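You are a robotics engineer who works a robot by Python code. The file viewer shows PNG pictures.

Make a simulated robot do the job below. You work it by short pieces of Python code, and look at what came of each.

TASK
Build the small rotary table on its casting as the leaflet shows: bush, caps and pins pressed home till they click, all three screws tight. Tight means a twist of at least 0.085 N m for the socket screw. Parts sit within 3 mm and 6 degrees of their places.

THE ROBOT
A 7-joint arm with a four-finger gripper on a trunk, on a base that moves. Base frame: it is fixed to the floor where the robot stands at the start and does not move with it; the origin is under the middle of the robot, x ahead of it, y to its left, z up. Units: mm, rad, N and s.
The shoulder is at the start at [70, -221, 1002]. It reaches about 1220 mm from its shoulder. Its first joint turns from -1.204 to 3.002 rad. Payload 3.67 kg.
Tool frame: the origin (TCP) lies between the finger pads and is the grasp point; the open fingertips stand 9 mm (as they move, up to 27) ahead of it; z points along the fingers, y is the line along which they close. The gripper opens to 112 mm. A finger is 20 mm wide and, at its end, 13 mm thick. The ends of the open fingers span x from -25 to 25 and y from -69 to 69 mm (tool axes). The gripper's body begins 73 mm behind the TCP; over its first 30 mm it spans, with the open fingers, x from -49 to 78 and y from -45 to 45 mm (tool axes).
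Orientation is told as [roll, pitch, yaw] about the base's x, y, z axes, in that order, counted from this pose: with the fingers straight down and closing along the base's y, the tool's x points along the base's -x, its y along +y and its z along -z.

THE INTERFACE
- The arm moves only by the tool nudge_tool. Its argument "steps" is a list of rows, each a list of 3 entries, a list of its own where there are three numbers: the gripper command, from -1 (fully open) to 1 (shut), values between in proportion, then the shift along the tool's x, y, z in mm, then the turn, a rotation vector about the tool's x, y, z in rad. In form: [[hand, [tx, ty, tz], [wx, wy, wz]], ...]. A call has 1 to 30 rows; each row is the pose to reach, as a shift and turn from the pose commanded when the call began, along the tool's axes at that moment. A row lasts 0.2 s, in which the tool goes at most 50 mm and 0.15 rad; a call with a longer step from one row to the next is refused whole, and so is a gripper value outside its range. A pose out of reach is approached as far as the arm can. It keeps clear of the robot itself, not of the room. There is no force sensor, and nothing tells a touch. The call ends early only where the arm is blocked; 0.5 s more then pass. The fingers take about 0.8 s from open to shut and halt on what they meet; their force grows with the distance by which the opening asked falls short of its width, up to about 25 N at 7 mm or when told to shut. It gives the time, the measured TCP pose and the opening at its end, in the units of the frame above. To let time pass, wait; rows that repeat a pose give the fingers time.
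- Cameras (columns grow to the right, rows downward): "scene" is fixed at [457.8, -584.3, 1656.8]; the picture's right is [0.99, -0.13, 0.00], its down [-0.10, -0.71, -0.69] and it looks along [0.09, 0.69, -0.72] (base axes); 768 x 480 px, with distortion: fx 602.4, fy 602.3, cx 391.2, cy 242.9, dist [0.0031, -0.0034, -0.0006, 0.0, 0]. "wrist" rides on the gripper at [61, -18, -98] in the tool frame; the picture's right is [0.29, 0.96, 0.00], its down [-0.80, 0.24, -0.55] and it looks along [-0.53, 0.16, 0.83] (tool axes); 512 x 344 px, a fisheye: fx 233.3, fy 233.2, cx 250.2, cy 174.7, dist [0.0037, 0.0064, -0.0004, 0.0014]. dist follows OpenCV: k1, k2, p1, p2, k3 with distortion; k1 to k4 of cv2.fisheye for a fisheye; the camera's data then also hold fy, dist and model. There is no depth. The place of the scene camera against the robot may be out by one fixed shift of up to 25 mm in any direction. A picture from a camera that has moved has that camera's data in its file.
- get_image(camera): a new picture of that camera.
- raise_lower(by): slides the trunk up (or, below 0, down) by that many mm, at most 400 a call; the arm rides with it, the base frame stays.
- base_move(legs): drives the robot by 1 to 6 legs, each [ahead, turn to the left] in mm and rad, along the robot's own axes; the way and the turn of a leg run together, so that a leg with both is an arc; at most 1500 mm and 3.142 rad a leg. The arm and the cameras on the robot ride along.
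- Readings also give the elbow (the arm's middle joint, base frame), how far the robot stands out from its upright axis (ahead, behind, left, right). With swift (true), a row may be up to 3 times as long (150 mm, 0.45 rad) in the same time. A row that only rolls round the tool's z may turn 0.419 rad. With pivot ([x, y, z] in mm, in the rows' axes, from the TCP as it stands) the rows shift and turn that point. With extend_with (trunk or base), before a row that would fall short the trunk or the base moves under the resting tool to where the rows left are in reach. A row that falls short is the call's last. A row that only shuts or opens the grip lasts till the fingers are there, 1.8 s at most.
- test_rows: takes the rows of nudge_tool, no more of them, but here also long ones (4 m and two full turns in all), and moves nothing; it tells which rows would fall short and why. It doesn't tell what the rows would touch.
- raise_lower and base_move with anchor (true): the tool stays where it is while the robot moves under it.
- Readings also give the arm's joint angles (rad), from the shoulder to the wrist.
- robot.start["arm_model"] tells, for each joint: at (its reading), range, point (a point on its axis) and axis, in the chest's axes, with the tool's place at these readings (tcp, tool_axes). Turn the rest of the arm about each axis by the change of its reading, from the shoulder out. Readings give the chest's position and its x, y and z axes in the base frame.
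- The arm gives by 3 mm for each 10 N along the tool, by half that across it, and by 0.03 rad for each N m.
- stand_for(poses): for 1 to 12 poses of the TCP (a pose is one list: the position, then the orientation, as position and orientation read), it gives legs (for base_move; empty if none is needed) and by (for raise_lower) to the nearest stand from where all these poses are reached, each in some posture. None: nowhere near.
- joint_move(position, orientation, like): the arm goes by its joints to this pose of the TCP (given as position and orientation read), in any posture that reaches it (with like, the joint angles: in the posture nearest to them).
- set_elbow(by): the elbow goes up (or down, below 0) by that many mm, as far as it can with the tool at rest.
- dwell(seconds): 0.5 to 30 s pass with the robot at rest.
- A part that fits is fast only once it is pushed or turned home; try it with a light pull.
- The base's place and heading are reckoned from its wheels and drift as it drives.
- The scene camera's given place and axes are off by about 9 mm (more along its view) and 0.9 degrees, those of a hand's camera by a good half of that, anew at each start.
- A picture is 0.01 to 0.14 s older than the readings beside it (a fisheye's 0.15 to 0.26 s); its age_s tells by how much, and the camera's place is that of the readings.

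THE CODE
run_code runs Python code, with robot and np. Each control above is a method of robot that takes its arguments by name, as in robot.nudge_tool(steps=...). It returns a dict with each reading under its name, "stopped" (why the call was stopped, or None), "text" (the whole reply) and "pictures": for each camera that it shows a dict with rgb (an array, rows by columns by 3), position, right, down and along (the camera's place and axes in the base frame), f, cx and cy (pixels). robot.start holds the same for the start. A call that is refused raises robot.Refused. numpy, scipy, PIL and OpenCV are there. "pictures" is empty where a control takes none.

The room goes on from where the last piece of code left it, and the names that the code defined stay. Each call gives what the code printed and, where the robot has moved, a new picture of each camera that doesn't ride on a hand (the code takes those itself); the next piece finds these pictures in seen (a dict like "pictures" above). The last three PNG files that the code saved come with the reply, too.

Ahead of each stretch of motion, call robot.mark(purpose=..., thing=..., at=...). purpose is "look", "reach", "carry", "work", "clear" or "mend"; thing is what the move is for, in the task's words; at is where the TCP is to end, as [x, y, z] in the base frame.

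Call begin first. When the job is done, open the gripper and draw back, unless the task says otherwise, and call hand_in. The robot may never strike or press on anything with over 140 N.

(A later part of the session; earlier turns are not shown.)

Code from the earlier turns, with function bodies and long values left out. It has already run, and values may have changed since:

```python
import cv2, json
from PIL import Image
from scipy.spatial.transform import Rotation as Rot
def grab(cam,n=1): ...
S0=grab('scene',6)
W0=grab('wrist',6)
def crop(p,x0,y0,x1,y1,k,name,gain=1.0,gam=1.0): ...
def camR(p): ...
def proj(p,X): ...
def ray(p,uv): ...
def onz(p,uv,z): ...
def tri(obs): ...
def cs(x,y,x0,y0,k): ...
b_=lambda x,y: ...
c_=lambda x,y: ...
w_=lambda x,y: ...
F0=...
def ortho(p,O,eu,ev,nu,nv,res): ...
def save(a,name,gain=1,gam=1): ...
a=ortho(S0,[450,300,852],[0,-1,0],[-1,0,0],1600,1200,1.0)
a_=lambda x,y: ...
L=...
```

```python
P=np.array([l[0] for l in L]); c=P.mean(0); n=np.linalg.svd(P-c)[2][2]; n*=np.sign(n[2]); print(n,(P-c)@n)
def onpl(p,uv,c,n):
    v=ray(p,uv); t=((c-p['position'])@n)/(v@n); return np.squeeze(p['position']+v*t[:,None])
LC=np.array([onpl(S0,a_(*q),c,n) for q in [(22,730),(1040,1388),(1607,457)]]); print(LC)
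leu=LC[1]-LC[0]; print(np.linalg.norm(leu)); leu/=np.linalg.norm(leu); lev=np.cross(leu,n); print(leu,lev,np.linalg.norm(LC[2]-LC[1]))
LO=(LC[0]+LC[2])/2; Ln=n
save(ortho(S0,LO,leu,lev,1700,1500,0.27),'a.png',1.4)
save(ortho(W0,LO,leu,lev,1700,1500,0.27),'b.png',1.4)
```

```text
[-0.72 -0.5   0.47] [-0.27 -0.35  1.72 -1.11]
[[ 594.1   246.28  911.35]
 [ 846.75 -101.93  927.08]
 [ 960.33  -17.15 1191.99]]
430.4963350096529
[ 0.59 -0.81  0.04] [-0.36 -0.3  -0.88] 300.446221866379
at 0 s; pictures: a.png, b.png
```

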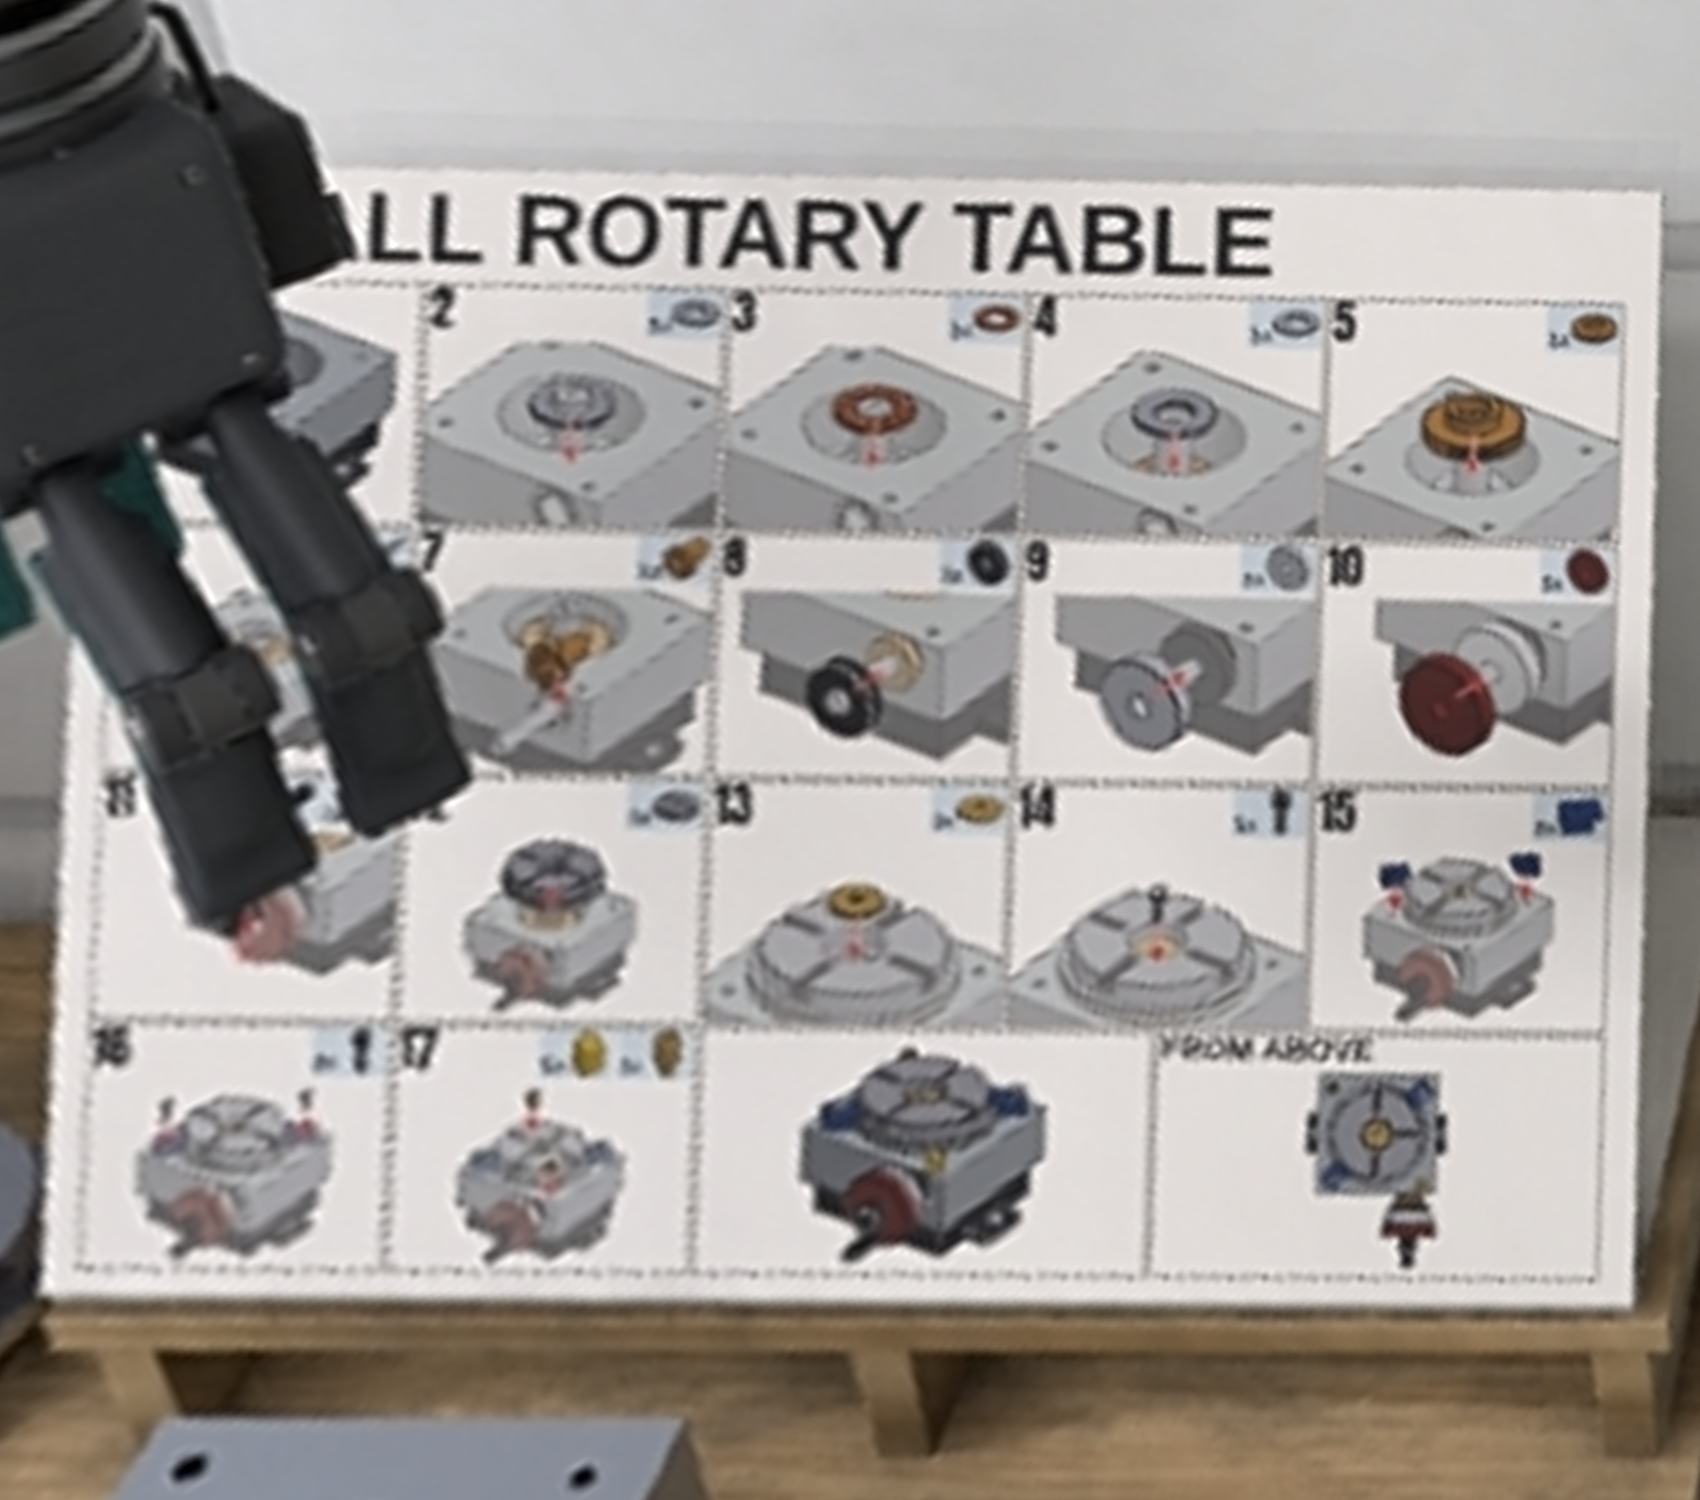

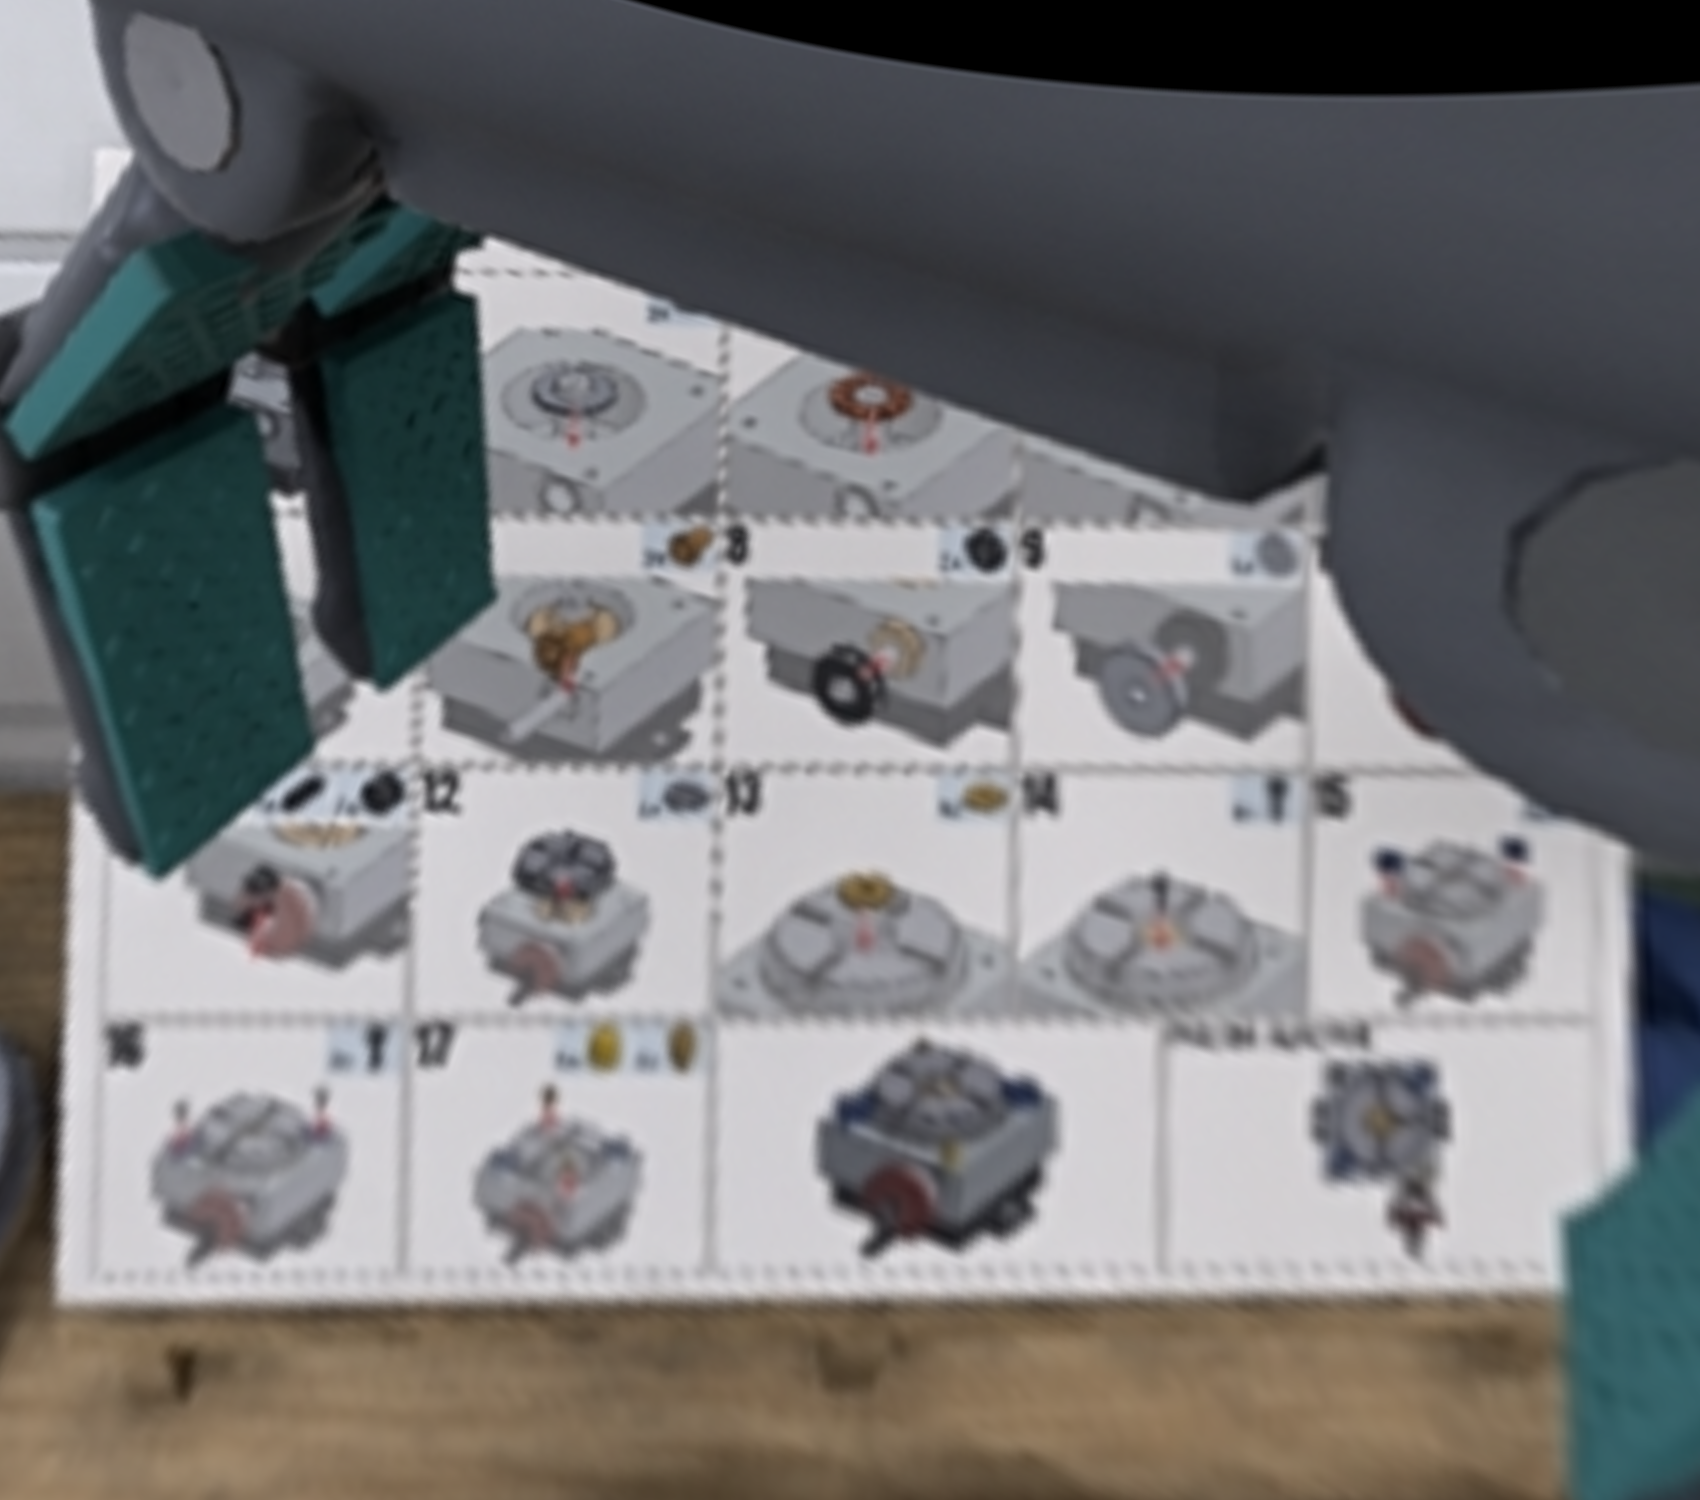

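```python
from scipy.spatial.transform import Slerp
from scipy.optimize import least_squares
R0=np.diag([-1.,1,-1]); D=np.pi/180
def Rof(o): return Rot.from_euler('xyz',o).as_matrix()@R0
def oof(R): return Rot.from_matrix(R@R0.T).as_euler('xyz')
def rv(v): return Rot.from_rotvec(v).as_matrix()
def vr(R): return Rot.from_matrix(R).as_rotvec()
Z=np.array([0,0,1.])
BO=np.array([582.3,68.3,0]); BA=38.0*D
def setB(o,a):
    global BO,BA,U,V,RB
    BO=np.array([o[0],o[1],0.]);BA=a;V=np.array([np.cos(a),np.sin(a),0]);U=np.array([np.sin(a),-np.cos(a),0]);RB=np.stack([U,V,Z],1)
setB(BO,BA)
def B(u,v,z): return BO+RB@np.array([u,v,z],float)
def toB(X): return (np.asarray(X)-BO)@RB
def RT(yaw=0,tilt=0):
    # yaw (deg) from the bench's v; tilt (deg): fingers swing forward (away from the camera's side)
    return rv(Z*(BA+yaw*D))@rv(np.array([0,-tilt*D,0]))@R0
CMD={'p':np.array(robot.start['position'],float),'R':Rof(robot.start['orientation']),'g':-1.0}
LAST=dict(robot.start)
def gof(w): return float(np.clip(1-w/56.0,-1,1))
def rows_of(poses):
    return [[float(g),[float(x) for x in CMD['R'].T@(p-CMD['p'])],[float(x) for x in vr(CMD['R'].T@R)]] for p,R,g in poses]
def test(ps):
    r=robot.test_rows(steps=rows_of([(p,R,CMD['g']) for p,R in ps])); return r['text']
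tests={'w1':[(B(125,45,1000),RT(-90)),(B(125,45,905),RT(-90))],
'collar':[(B(-400,-50,1100),RT(45)),(np.array([145,795,900.]),RT(45))],
'collar lean':[(B(-400,-50,1100),RT(45)),(np.array([145,795,900.]),RT(50,30))],
'cap':[(B(-400,-50,1100),RT(45)),(np.array([150,450,890.]),RT(45))],
'horiz':[(B(35,-170,1050),RT(0,45)),(B(35,-170,915),RT(0,90)),(B(35,-90,915),RT(0,90))]}
for k,v in tests.items(): print(k,test(v),'\n')
for k,(uv,z) in {'collar':((193,82),866),'cap':((179,167),868),'hw':((274,238),868),'bush':((343,268),855),'shaftA':((400,370),872),'shaftB':((489,445),872),'cage':((557,352),887),'ball':((225,455),200)}.items(): print(k,onz(S0,uv,z),toB(onz(S0,uv,z)))
print(toB(LC))
```

```text
w1 every row is in reach 

collar would fall short: row 2 (row 2: the arm would meet the robot's body; short by 403.0 mm and 0.0 rad; no clear posture reaches the last pose from here; with extend_with the robot looks for a place from which the rows are in reach) 

collar lean would fall short: row 2 (row 2: the arm would meet the robot's body; short by 370.0 mm and 0.419 rad; no clear posture reaches the last pose from here; with extend_with the robot looks for a place from which the rows are in reach) 

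cap would fall short: row 2 (row 2: the arm would meet the robot's body; short by 103.0 mm and 0.0 rad; no clear posture reaches the last pose from here; it does with the base -200.0 mm ahead and 0.0 to the left; it does with the tool turned by [0.419, 0.314, 0.0] rad about the base axes; with extend_with the robot looks for a place from which the rows are in reach) 

horiz would fall short: row 1, 2, 3 (row 1: joint 1, 4 at its end (1 is at the shoulder); short by 22.0 mm and 0.087 rad; the last pose is in reach with the trunk moved by 200.0 mm; with extend_with the robot looks for a place from which the rows are in reach) 

collar [151.38 780.5  866.  ] [-826.52   98.9   866.  ]
cap [153.7  444.81 868.  ] [-560.57 -105.94  868.  ]
hw [348.44 210.89 868.  ] [-256.34  -96.5   868.  ]
bush [468.17 132.2  855.  ] [-120.62  -50.59  855.  ]
shaftA [536.74 -99.15 872.  ] [ 103.9 -139.   872. ]
shaftB [ 640.29 -232.68  872.  ] [ 272.88 -139.6   872.  ]
cage [ 774.89 -109.13  887.  ] [258.38  42.52 887.  ]
ball [133.96 131.43 200.  ] [-325.77 -314.43  200.  ]
[[-132.99  118.87  911.35]
 [ 296.95  103.58  927.08]
 [ 300.08  245.28 1191.99]]
at 0 s; pictures: scene
```

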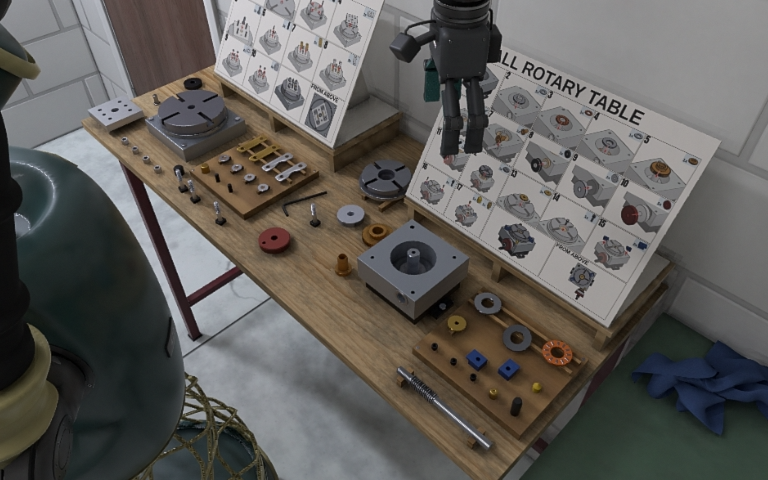

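```python
def P6(p,R): return [float(x) for x in p]+[float(x) for x in oof(R)]
allp=[P6(B(-826,99,885),RT(45)),P6(B(-560,-106,885),RT(0)),P6(B(258,42,900),RT(-90)),P6(B(35,-170,915),RT(0,90)),P6(B(35,-80,915),RT(0,90)),P6(B(200,-139,890),RT(-90)),P6(B(0,0,960),RT(0)),P6(B(-220,160,900),RT(0)),P6(B(-256,-96,885),RT(0))]
print(robot.stand_for(poses=allp)['text'])
print(robot.stand_for(poses=allp[1:])['text'])
print(robot.stand_for(poses=allp[2:])['text'])
AM=robot.start['arm_model']; Q0=np.array(AM['at']); QR=np.array(AM['range']); AP=np.array(AM['point']); AX=np.array(AM['axis']); AX/=np.linalg.norm(AX,axis=1,keepdims=True)
def fk(q,full=False):
    R=np.eye(3);t=np.zeros(3);pts=[];axs=[]
    for i in range(7):
        pts.append(R@AP[i]+t);axs.append(R@AX[i])
        Ri=rv(AX[i]*(q[i]-Q0[i])); t=t+R@(AP[i]-Ri@AP[i]); R=R@Ri
    p=R@np.array(AM['tcp'])+t; Rt=R@np.array(AM['tool_axes']).T
    return (p,Rt,np.array(pts),np.array(axs)) if full else (p,Rt)
print(fk(Q0,True))
print(np.linalg.norm(AP[3]-AP[1]),np.linalg.norm(AP[5]-AP[3]))
```

```text
code7:3: UserWarning: Gimbal lock detected. Setting third angle to zero since it is not possible to uniquely determine all angles.
  allp=[P6(B(-826,99,885),RT(45)),P6(B(-560,-106,885),RT(0)),P6(B(258,42,900),RT(-90)),P6(B(35,-170,915),RT(0,90)),P6(B(35,-80,915),RT(0,90)),P6(B(200,-139,890),RT(-90)),P6(B(0,0,960),RT(0)),P6(B(-220,160,900),RT(0)),P6(B(-256,-96,885),RT(0))]
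legs: [[0.0, -0.983], [-270.4, 0.0], [0.0, 1.244]]
by: 100.0
legs: [[0.0, -0.785], [-106.1, 0.0], [0.0, 0.785]]
by: 200.0
legs: [[-75.0, 0.0]]
by: 200.0
(array([631.8,  71.5, 196.2]), array([[-1.,  0.,  0.],
       [ 0.,  1., -0.],
       [-0., -0., -1.]]), array([[  69.9, -136. ,    0.1],
       [  69.9, -221.4,    0.1],
       [ 100.9, -200.9,  151.6],
       [ 205.3, -137.5,  496.5],
       [ 346.8,  -67.3,  495.4],
       [ 631.8,   71.5,  417.7],
       [ 631.8,   71.5,  362.7]]), array([[ 0.  , -1.  ,  0.  ],
       [ 0.98,  0.  , -0.2 ],
       [ 0.2 ,  0.13,  0.97],
       [-0.44,  0.9 , -0.03],
       [ 0.87,  0.43, -0.24],
       [ 0.44, -0.9 ,  0.  ],
       [ 0.  , -0.  , -1.  ]]))
521.3303463256287 481.4485330749279
at 0 s; pictures: scene
```

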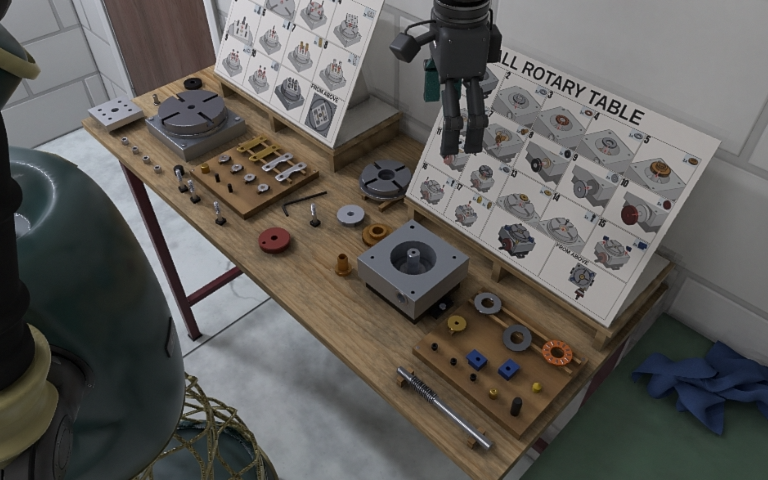

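```python
import warnings; warnings.filterwarnings('ignore')
def tst_stand(st,ps):
    x,y,h,dz=st; Rh=rv(Z*h*D)
    return test([(Rh.T@(p-np.array([x,y,dz])),Rh.T@R) for p,R in ps])
paths={'tray':[(B(125,45,1000),RT(-90)),(B(258,42,900),RT(-90)),(B(200,-139,1000),RT(-90)),(B(230,-139,885),RT(-90)),(B(35,-230,980),RT(0)),(B(35,-230,915),RT(0)),(B(35,-100,915),RT(0))],
'collar':[(B(-400,-50,1100),RT(20)),(B(-826,99,1000),RT(45)),(B(-826,99,880),RT(45)),(B(-826,99,1000),RT(45)),(B(-400,-100,1050),RT(20)),(B(-100,-170,1020),RT(0,30)),(B(35,-170,915),RT(0,90)),(B(35,-80,915),RT(0,90))],
'cap':[(B(-400,-50,1100),RT(20)),(B(-560,-106,885),RT(0)),(B(-560,-106,1000),RT(0)),(B(-100,-170,1020),RT(0,30)),(B(35,-190,915),RT(0,90)),(B(35,-130,915),RT(0,90))]}
for st in [(-200,0,38,200),(-250,0,38,200),(-250,0,38,100),(-250,0,30,150),(-250,60,38,150),(-300,60,38,100)]:
    print(st,toB([st[0],st[1],0]))
    for k,v in paths.items(): print('  ',k,tst_stand(st,v)[:230])
```

```text
(-200, 0, 38, 200) [-427.81 -658.51    0.  ]
   tray every row is in reach
   collar would fall short: row 6, 7, 8 (row 6: joint 4 at its end (1 is at the shoulder); short by 122.0 mm and 0.244 rad; another posture of the arm reaches the last pose; with extend_with the robot looks for a place from which the rows a
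   cap would fall short: row 4, 5, 6 (row 4: joint 4 at its end (1 is at the shoulder); short by 180.0 mm and 0.209 rad; another posture of the arm reaches the last pose; with extend_with the robot looks for a place from which the rows a
(-250, 0, 38, 200) [-458.59 -697.91    0.  ]
   tray every row is in reach
   collar would fall short: row 6, 7, 8 (row 6: joint 4 at its end (1 is at the shoulder); short by 29.0 mm and 0.07 rad; another posture of the arm reaches the last pose; with extend_with the robot looks for a place from which the rows are
   cap would fall short: row 4, 5, 6 (row 4: joint 4 at its end (1 is at the shoulder); short by 78.0 mm and 0.087 rad; another posture of the arm reaches the last pose; with extend_with the robot looks for a place from which the rows ar
(-250, 0, 38, 100) [-458.59 -697.91    0.  ]
   tray every row is in reach
   collar would fall short: row 7, 8 (row 7: joint 1, 4 at its end (1 is at the shoulder); short by 162.0 mm and 0.995 rad; another posture of the arm reaches the last pose; with extend_with the robot looks for a place from which the rows a
   cap would fall short: row 5, 6 (row 5: joint 4 at its end (1 is at the shoulder); short by 164.0 mm and 0.995 rad; another posture of the arm reaches the last pose; with extend_with the robot looks for a place from which the rows are 
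(-250, 0, 30, 150) [-458.59 -697.91    0.  ]
   tray every row is in reach
   collar would fall short: row 2, 3, 4, 7, 8 (row 2: joint 2 at its end (1 is at the shoulder); short by 20.0 mm and 0.017 rad; another posture of the arm reaches the last pose; with extend_with the robot looks for a place from which the r
   cap would fall short: row 5, 6 (row 5: joint 4 at its end (1 is at the shoulder); short by 148.0 mm and 0.908 rad; another posture of the arm reaches the last pose; with extend_with the robot looks for a place from which the rows are 
(-250, 60, 38, 150) [-505.87 -660.97    0.  ]
   tray every row is in reach
   collar would fall short: row 6, 7, 8 (row 6: joint 1, 4 at its end (1 is at the shoulder); short by 74.0 mm and 0.157 rad; another posture of the arm reaches the last pose; with extend_with the robot looks for a place from which the rows
   cap would fall short: row 4, 5, 6 (row 4: joint 4 at its end (1 is at the shoulder); short by 173.0 mm and 0.192 rad; another posture of the arm reaches the last pose; with extend_with the robot looks for a place from which the rows a
(-300, 60, 38, 100) [-536.66 -700.37    0.  ]
   tray every row is in reach
   collar every row is in reach
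   cap every row is in reach
at 0 s; pictures: scene
```

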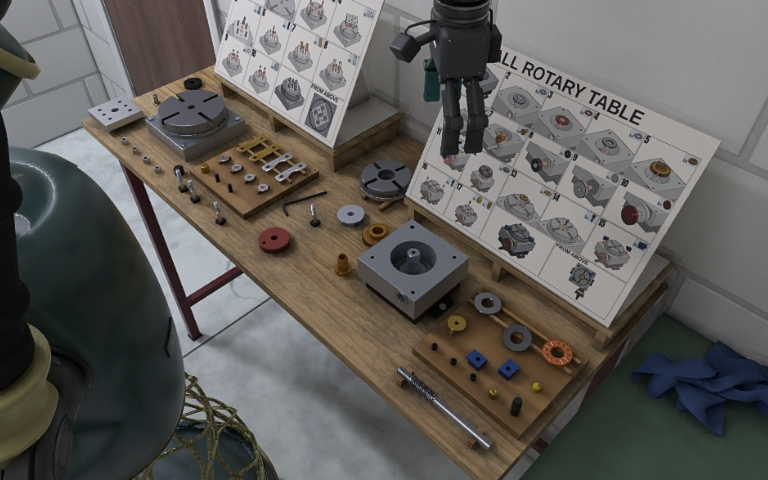

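```python
paths={'tray':[(B(125,45,1000),RT(-90)),(B(258,42,900),RT(-90)),(B(200,-139,1000),RT(-90)),(B(230,-139,885),RT(-90)),(B(35,-230,980),RT(0)),(B(35,-230,915),RT(0)),(B(35,-100,915),RT(0))],
'collar':[(B(-400,-50,1100),RT(20)),(B(-826,99,1000),RT(45)),(B(-826,99,880),RT(45)),(B(-826,99,1000),RT(45)),(B(-400,-50,1050),RT(20)),(B(-100,-130,1020),RT(0,10)),(B(35,-170,980),RT(0,45)),(B(35,-190,915),RT(0,90)),(B(35,-80,915),RT(0,90)),(B(35,-210,915),RT(0,90)),(B(35,-190,980),RT(0,45)),(B(-100,-100,1020),RT(0,0))],
'cap':[(B(-400,-50,1100),RT(20)),(B(-560,-106,885),RT(0)),(B(-560,-106,1000),RT(0)),(B(-100,-130,1020),RT(0,10)),(B(35,-170,980),RT(0,45)),(B(35,-210,915),RT(0,90)),(B(35,-130,915),RT(0,90))]}
for st in [(-280,0,38,200),(-300,0,38,150),(-300,0,38,200),(-300,0,38,250),(-300,0,45,200),(-250,0,38,250),(-330,0,42,150)]:
    Rh=rv(Z*st[2]*D); sh=toB(np.array([st[0],st[1],st[3]])+Rh@np.array([70,-221,1002]))
    print(st,sh,[round(np.linalg.norm(sh-np.array(w))) for w in [(-826,99,1101),(258,42,1121),(35,-431,915)]])
    for k,v in paths.items(): print('  ',k,tst_stand(st,v)[:130])
```

```text
(-280, 0, 38, 200) [-256.06 -651.55 1202.  ] [948, 867, 464]
   tray every row is in reach
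   collar every row is in reach
   cap every row is in reach
(-300, 0, 38, 150) [-268.38 -667.31 1152.  ] [949, 884, 452]
   tray every row is in reach
   collar every row is in reach
   cap every row is in reach
(-300, 0, 38, 200) [-268.38 -667.31 1202.  ] [953, 887, 480]
   tray every row is in reach
   collar every row is in reach
   cap every row is in reach
(-300, 0, 38, 250) [-268.38 -667.31 1252.  ] [960, 893, 511]
   tray every row is in reach
   collar every row is in reach
   cap every row is in reach
(-300, 0, 45, 200) [-278.56 -640.9  1202.  ] [926, 872, 474]
   tray every row is in reach
   collar every row is in reach
   cap every row is in reach
(-250, 0, 38, 250) [-237.59 -627.91 1252.  ] [947, 844, 476]
   tray every row is in reach
   collar would fall short: row 8, 9, 10 (row 8: joint 2, 5 at its end (1 is at the shoulder); short by 7.0 mm and 0.07 rad; another posture
   cap every row is in reach
(-330, 0, 42, 150) [-292.27 -675.71 1152.  ] [942, 905, 472]
   tray every row is in reach
   collar every row is in reach
   cap every row is in reach
at 0 s; pictures: scene
```

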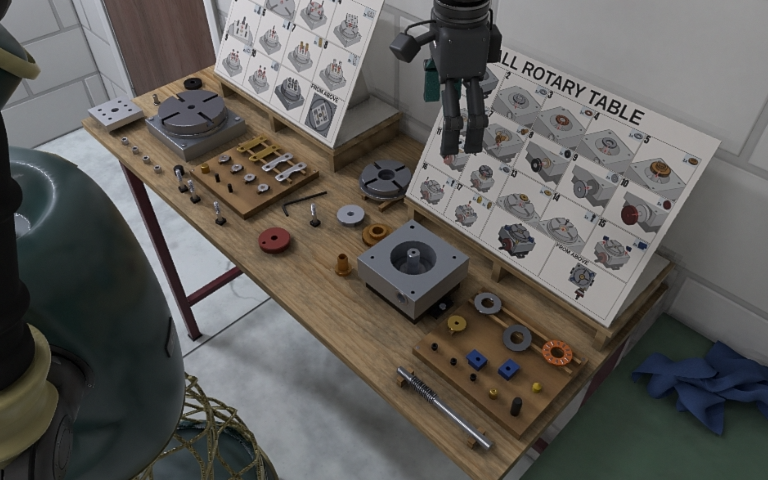

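```python
robot.mark(purpose='reach',thing='stand at the bench for the rotary table parts',at=[121,476,1198])
r=robot.base_move(legs=[[-300,0],[0,42*D]]); print(r['text'])
if not r['stopped']:
    r=robot.raise_lower(by=200,anchor=True); print(r['text'])
```

```text
t: 4.1
position: [119.3, 481.0, 1198.5]
orientation: [0.0, 0.002, 0.742]
opening: 112.1
joint angles: [2.939, -0.133, 0.443, 1.571, 0.031, -1.332, 0.454]
elbow: [-51.5, 40.2, 1498.3]
trunk travel left (down, up): [-450.0, 390.0]
robot x, y, heading: [-295.6, -2.6, 0.744]
stands out: [690.0, 280.0, 300.0, 300.0]
chest position: [-297.8, 0.8, 1002.1]
chest axes: [[0.7357, 0.6773, -0.0001], [-0.6773, 0.7357, 0.0004], [0.0004, -0.0003, 1.0]]
t: 7.7
position: [119.5, 481.1, 1198.5]
orientation: [0.0, 0.002, 0.742]
opening: 112.1
joint angles: [2.815, -0.19, 0.435, 1.824, 0.033, -0.942, 0.452]
elbow: [-29.7, 97.8, 1671.4]
trunk travel left (down, up): [-650.0, 190.0]
robot x, y, heading: [-295.6, -2.6, 0.744]
stands out: [699.0, 280.0, 300.0, 300.0]
chest position: [-298.0, 1.1, 1201.0]
chest axes: [[0.7364, 0.6765, -0.0001], [-0.6765, 0.7364, 0.0001], [0.0002, 0.0001, 1.0]]
at 8 s; pictures: scene
```

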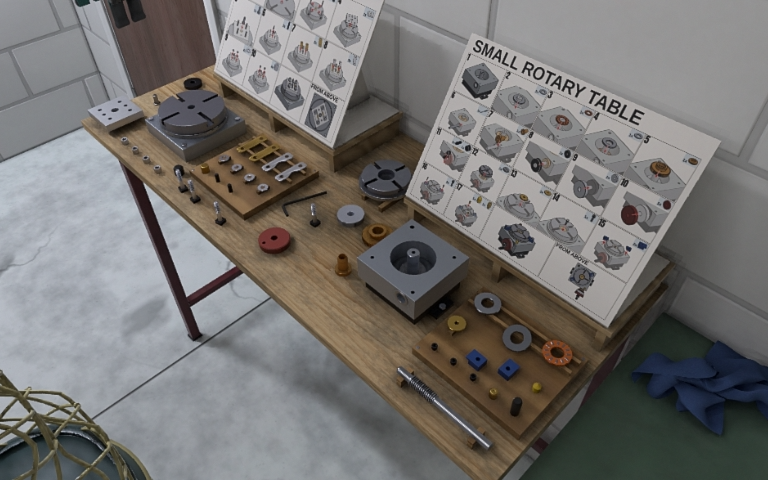

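```python
SH={}
def sync(r):
    CMD['p']=np.array(r['position'],float); CMD['R']=Rof(r['orientation']); LAST.update(r)
sync(r)
RCT=np.array([[.286,-.7975,-.5311],[.9582,.2383,.1583],[0,-.5543,.8323]])
def shot(name,n=4,cam='wrist'):
    p=grab(cam,n); p['tcp']=np.array(LAST['position'],float); p['Rt']=Rof(LAST['orientation']); p['open']=LAST['opening']; p['cmd']=(CMD['p'].copy(),CMD['R'].copy()); p['q']=np.array(LAST['joint angles']); p['cam']=cam; p['name']=name
    SH[name]=p; return p
S1=shot('S1',10,'scene'); W1=shot('W1',8)
print({k:v for k,v in W1.items() if k!='rgb'})
print(W1['Rt'].T@(W1['position']-W1['tcp']),W1['Rt'].T@camR(W1)*1000)
save(ortho(S1,LO-leu*110,leu,lev,1000,1300,0.24),'a.png',1.4)
crop(W1,0,0,512,300,3,'b.png',1.2)
crop(S1,80,0,400,190,5,'c.png',1.2)
```

```text
{'position': array([  86.7,  426.2, 1295.4]), 'right': array([-0.86,  0.51, -0.  ]), 'down': array([0.42, 0.72, 0.55]), 'along': array([ 0.28,  0.48, -0.83]), 'f': 233.3, 'cx': 250.2, 'cy': 174.7, 'fy': 233.2, 'dist': array([ 0.  ,  0.01, -0.  ,  0.  ]), 'model': 'fisheye', 'age_s': 0.191, 'noise': np.float32(4.2261534), 'tcp': array([ 119.5,  481.1, 1198.5]), 'Rt': array([[-0.74, -0.68, -0.  ],
       [-0.68,  0.74, -0.  ],
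       [ 0.  , -0.  , -1.  ]]), 'open': 112.1, 'cmd': (array([ 119.5,  481.1, 1198.5]), array([[-0.74, -0.68, -0.  ],
       [-0.68,  0.74, -0.  ],
       [ 0.  , -0.  , -1.  ]])), 'q': array([ 2.81, -0.19,  0.43,  1.82,  0.03, -0.94,  0.45]), 'cam': 'wrist', 'name': 'W1'}
[ 61.47 -18.3  -96.78] [[ 288.38 -796.01 -532.1 ]
 [ 957.48  240.58  159.07]
 [   1.38 -555.39  831.64]]
at 8 s; pictures: a.png, b.png, c.png
```

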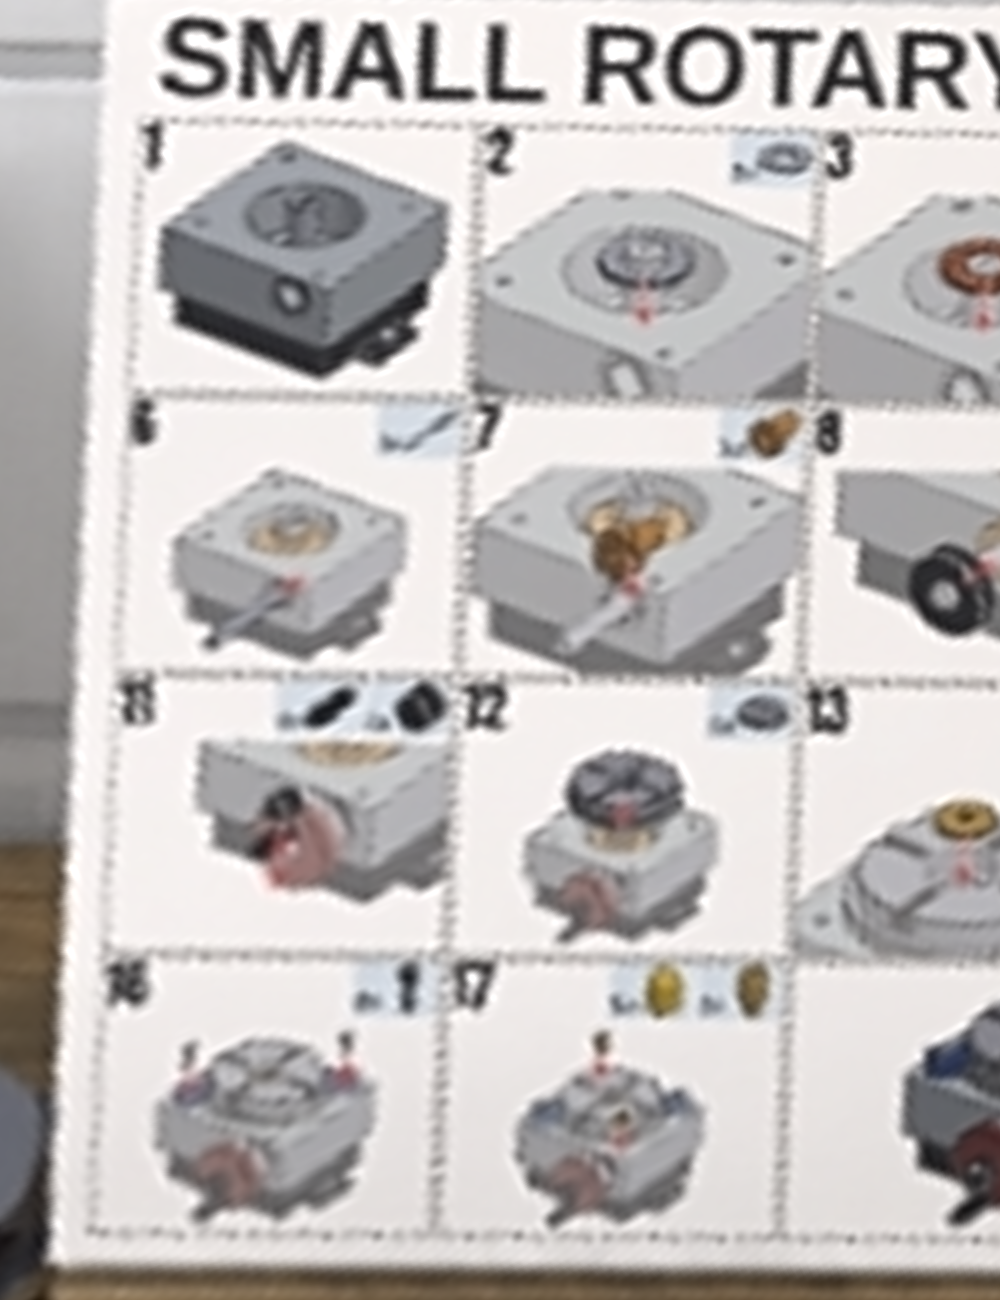

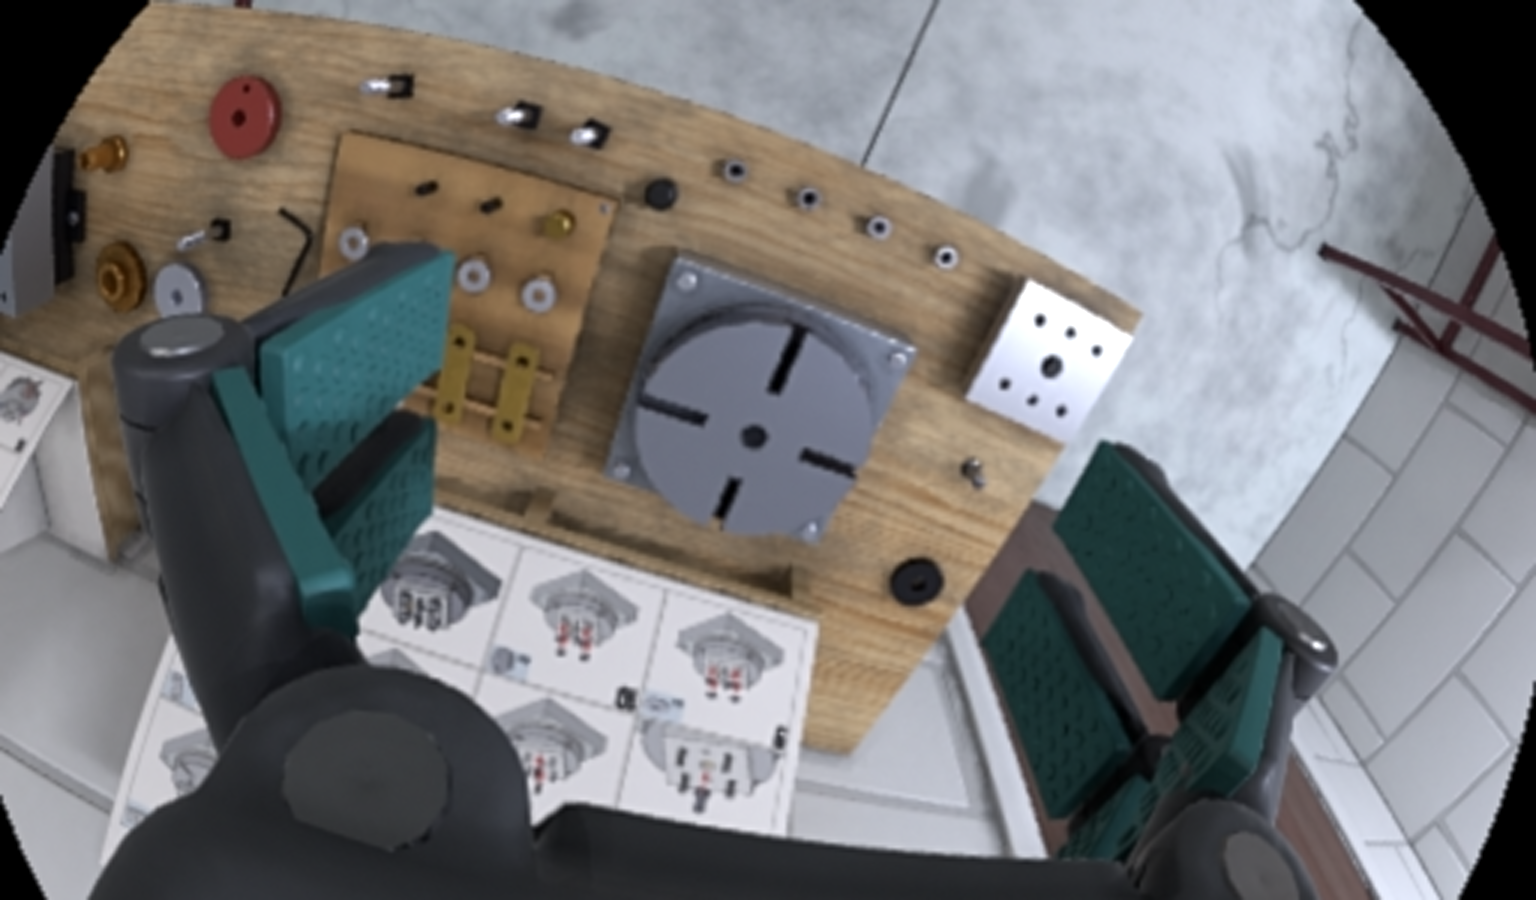

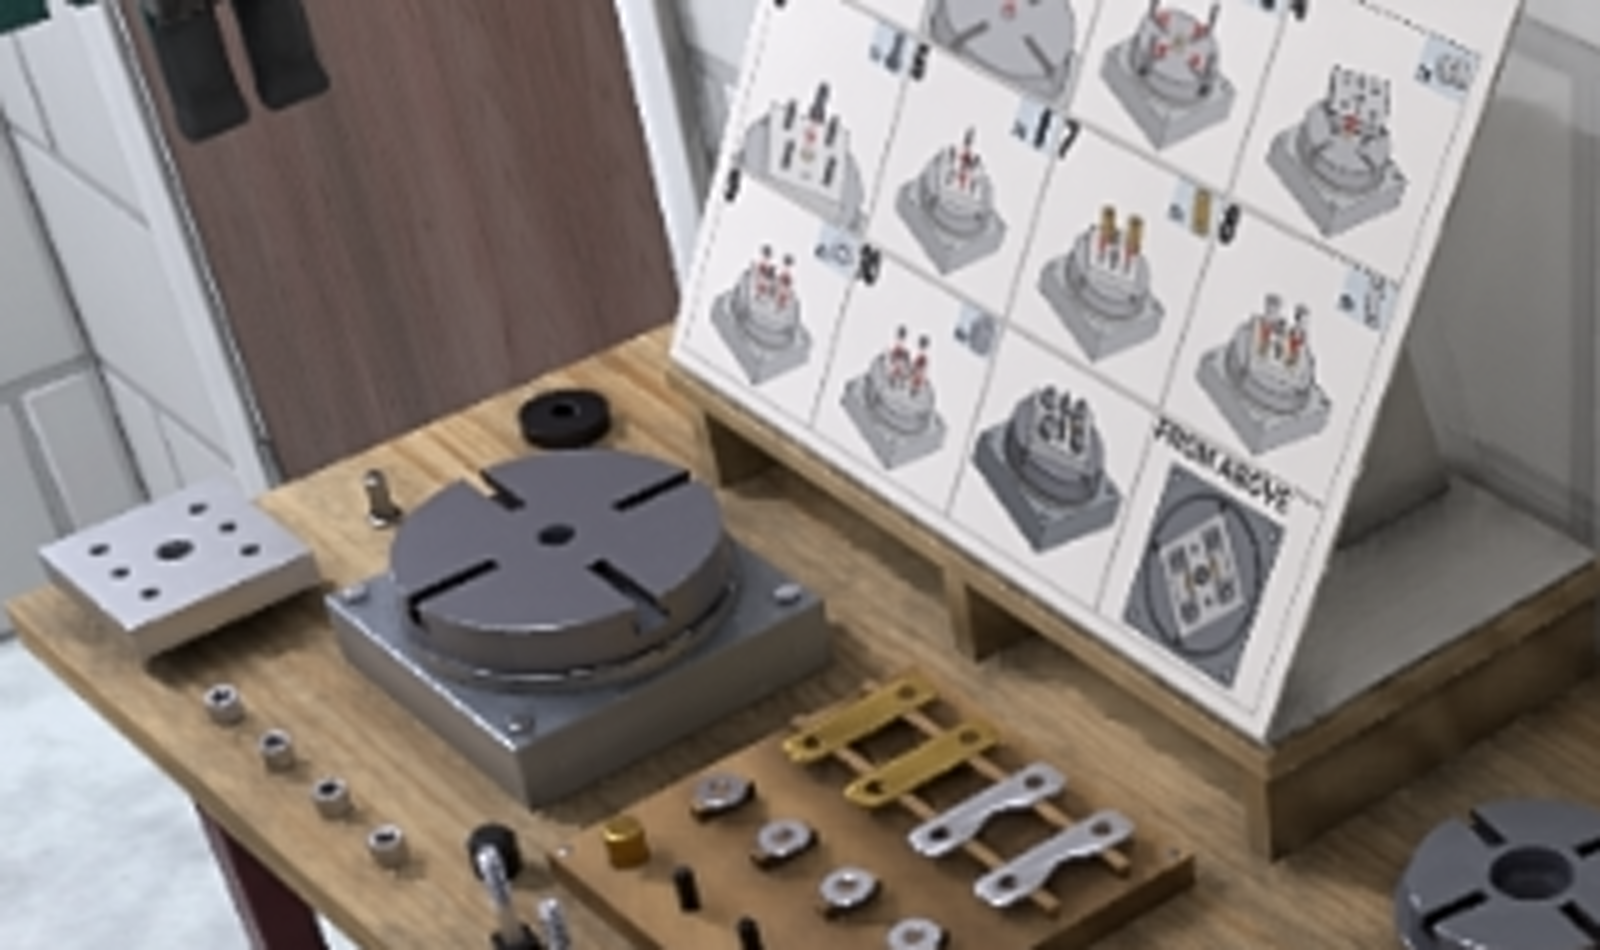

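```python
LOG=[]
def plan(wps,v=40,w=0.13,blend=30,ease=1.5):
    # wps: (p,R[,opening mm[,v]]); the opening is ordered as the leg to that point begins
    P=[CMD['p'].copy()];Rs=[CMD['R'].copy()];G=[];Vs=[];g=CMD['g']
    for q in wps:
        P.append(np.array(q[0],float) if q[0] is not None else P[-1]);Rs.append(q[1] if q[1] is not None else Rs[-1])
        if len(q)>2 and q[2] is not None: g=gof(q[2])
        G.append(g);Vs.append(q[3] if len(q)>3 else v)
    n=len(wps)
    def at(i,t): return P[i]+(P[i+1]-P[i])*t, Rs[i]@rv(vr(Rs[i].T@Rs[i+1])*t)
    def mix(a,b,t): return a[0]+(b[0]-a[0])*t, a[1]@rv(vr(a[1].T@b[1])*t)
    Ln=[max(np.linalg.norm(P[i+1]-P[i]),np.linalg.norm(vr(Rs[i].T@Rs[i+1]))*150,1e-6) for i in range(n)]
    bl=[0]+[min(blend,Ln[i]*.45,Ln[i+1]*.45) for i in range(n-1)]+[0]
    dn=[]
    for i in range(n):
        a=bl[i]/Ln[i];b=1-bl[i+1]/Ln[i]
        for t in np.linspace(a,b,40): dn.append(at(i,t)+(i,))
        if i<n-1 and bl[i+1]>0:
            A=at(i,b);M=at(i,1);C=at(i+1,bl[i+1]/Ln[i+1])
            for t in np.linspace(0,1,14)[1:-1]: dn.append(mix(mix(A,M,t),mix(M,C,t),t)+(i if t<.5 else i+1,))
    c=[0]
    for a,b in zip(dn[:-1],dn[1:]): c.append(c[-1]+max(np.linalg.norm(b[0]-a[0])/Vs[b[2]],np.linalg.norm(vr(a[1].T@b[1]))/w,1e-9))
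    c=np.array(c);Tt=c[-1]; e=min(ease,Tt); N=max(1,int(np.ceil(Tt+e))); out=[]
    for k in range(1,N+1):
        t=k/N*(Tt+e)
        s=t*t/(2*e) if t<e else (Tt-(Tt+e-t)**2/(2*e) if t>Tt else t-e/2)
        j=min(max(np.searchsorted(c,s),1),len(c)-1); f=np.clip((s-c[j-1])/(c[j]-c[j-1]),0,1)
        m=mix(dn[j-1],dn[j],f); out.append((m[0],m[1],G[dn[j][2]]))
    out[-1]=(P[-1],Rs[-1],G[-1])
    return out
def run(poses,quiet=False):
    while poses:
        ch=poses[:30];poses=poses[30:]
        r=robot.nudge_tool(steps=rows_of(ch)); LAST.update(r)
        CMD['p'],CMD['R'],CMD['g']=ch[-1][0].copy(),ch[-1][1].copy(),ch[-1][2]
        LOG.append((CMD['p'].copy(),CMD['R'].copy(),np.array(r['position']),Rof(r['orientation']),r['opening'],np.array(r['joint angles'])))
        if r['stopped']:
            print('STOPPED',r['text']); sync(r); raise RuntimeError('stopped')
    if not quiet: rep()
    return r
def rep():
    e=(np.array(LAST['position'])-CMD['p'])@RB; a=vr(Rof(LAST['orientation'])@CMD['R'].T)@RB
    print('t',LAST['t'],'cmd',toB(CMD['p']),'err',e,'mrad',np.round(a*1000,0),'open',LAST['opening'],'q',np.array(LAST['joint angles']))
def go(wps,quiet=False,**k): return run(plan(wps,**k),quiet)
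def grip(wd,quiet=False): return run([(CMD['p'],CMD['R'],gof(wd))],quiet)
def mark(pu,th,p): robot.mark(purpose=pu,thing=th,at=[round(float(x),1) for x in p])
def look(name,n=5):
    p=shot(name,n); print(name,'cam in tool',p['Rt'].T@(p['position']-p['tcp']),'in cmd',CMD['R'].T@(p['position']-CMD['p']),'rot',np.round(1000*vr(RCT.T@CMD['R'].T@camR(p)),1)); return p
mark('reach','first thrust washer',B(125,45,990))
go([(B(-230,-20,1040),RT(-10))]); W2=look('W2')
go([(B(-20,-30,1020),RT(-20))]); W3=look('W3')
print(LAST['text'])
crop(W2,0,0,512,300,3,'a.png',1.2);crop(W3,0,0,512,300,3,'b.png',1.2)
```

```text
t 11.2 cmd [-230.  -20. 1040.] err [-0.6   0.16 -0.9 ] mrad [ 2. -1. -1.] open 112.1 q [ 2.59  0.18 -0.04  1.93 -0.22 -0.66  0.29]
W2 cam in tool [ 60.8  -17.54 -98.8 ] in cmd [ 60.95 -16.78 -97.8 ] rot [-1.   0.  -2.7]
t 13.2 cmd [ -20.  -30. 1020.] err [-0.43  0.28 -0.8 ] mrad [ 2.  0. -0.] open 112.1 q [ 2.6   0.4  -0.28  1.83 -0.28 -0.69  0.19]
W3 cam in tool [  61.39  -17.96 -100.14] in cmd [ 61.48 -17.55 -99.2 ] rot [-2.   2.  -0.3]
t: 13.2
position: [546.3, 66.1, 1019.2]
orientation: [0.001, -0.002, 0.314]
opening: 112.1
joint angles: [2.599, 0.401, -0.283, 1.831, -0.284, -0.686, 0.194]
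elbow: [249.6, -87.0, 1591.4]
joints allow a turn about the tool's z of: [3.84, -3.84]
trunk travel left (down, up): [-650.0, 190.0]
robot x, y, heading: [-295.7, -2.6, 0.744]
stands out: [730.0, 280.0, 300.0, 602.0]
chest position: [-297.0, 0.8, 1202.8]
chest axes: [[0.7365, 0.6764, 0.0], [-0.6764, 0.7365, 0.0008], [0.0005, -0.0006, 1.0]]
at 13 s; pictures: scene, a.png, b.png
```

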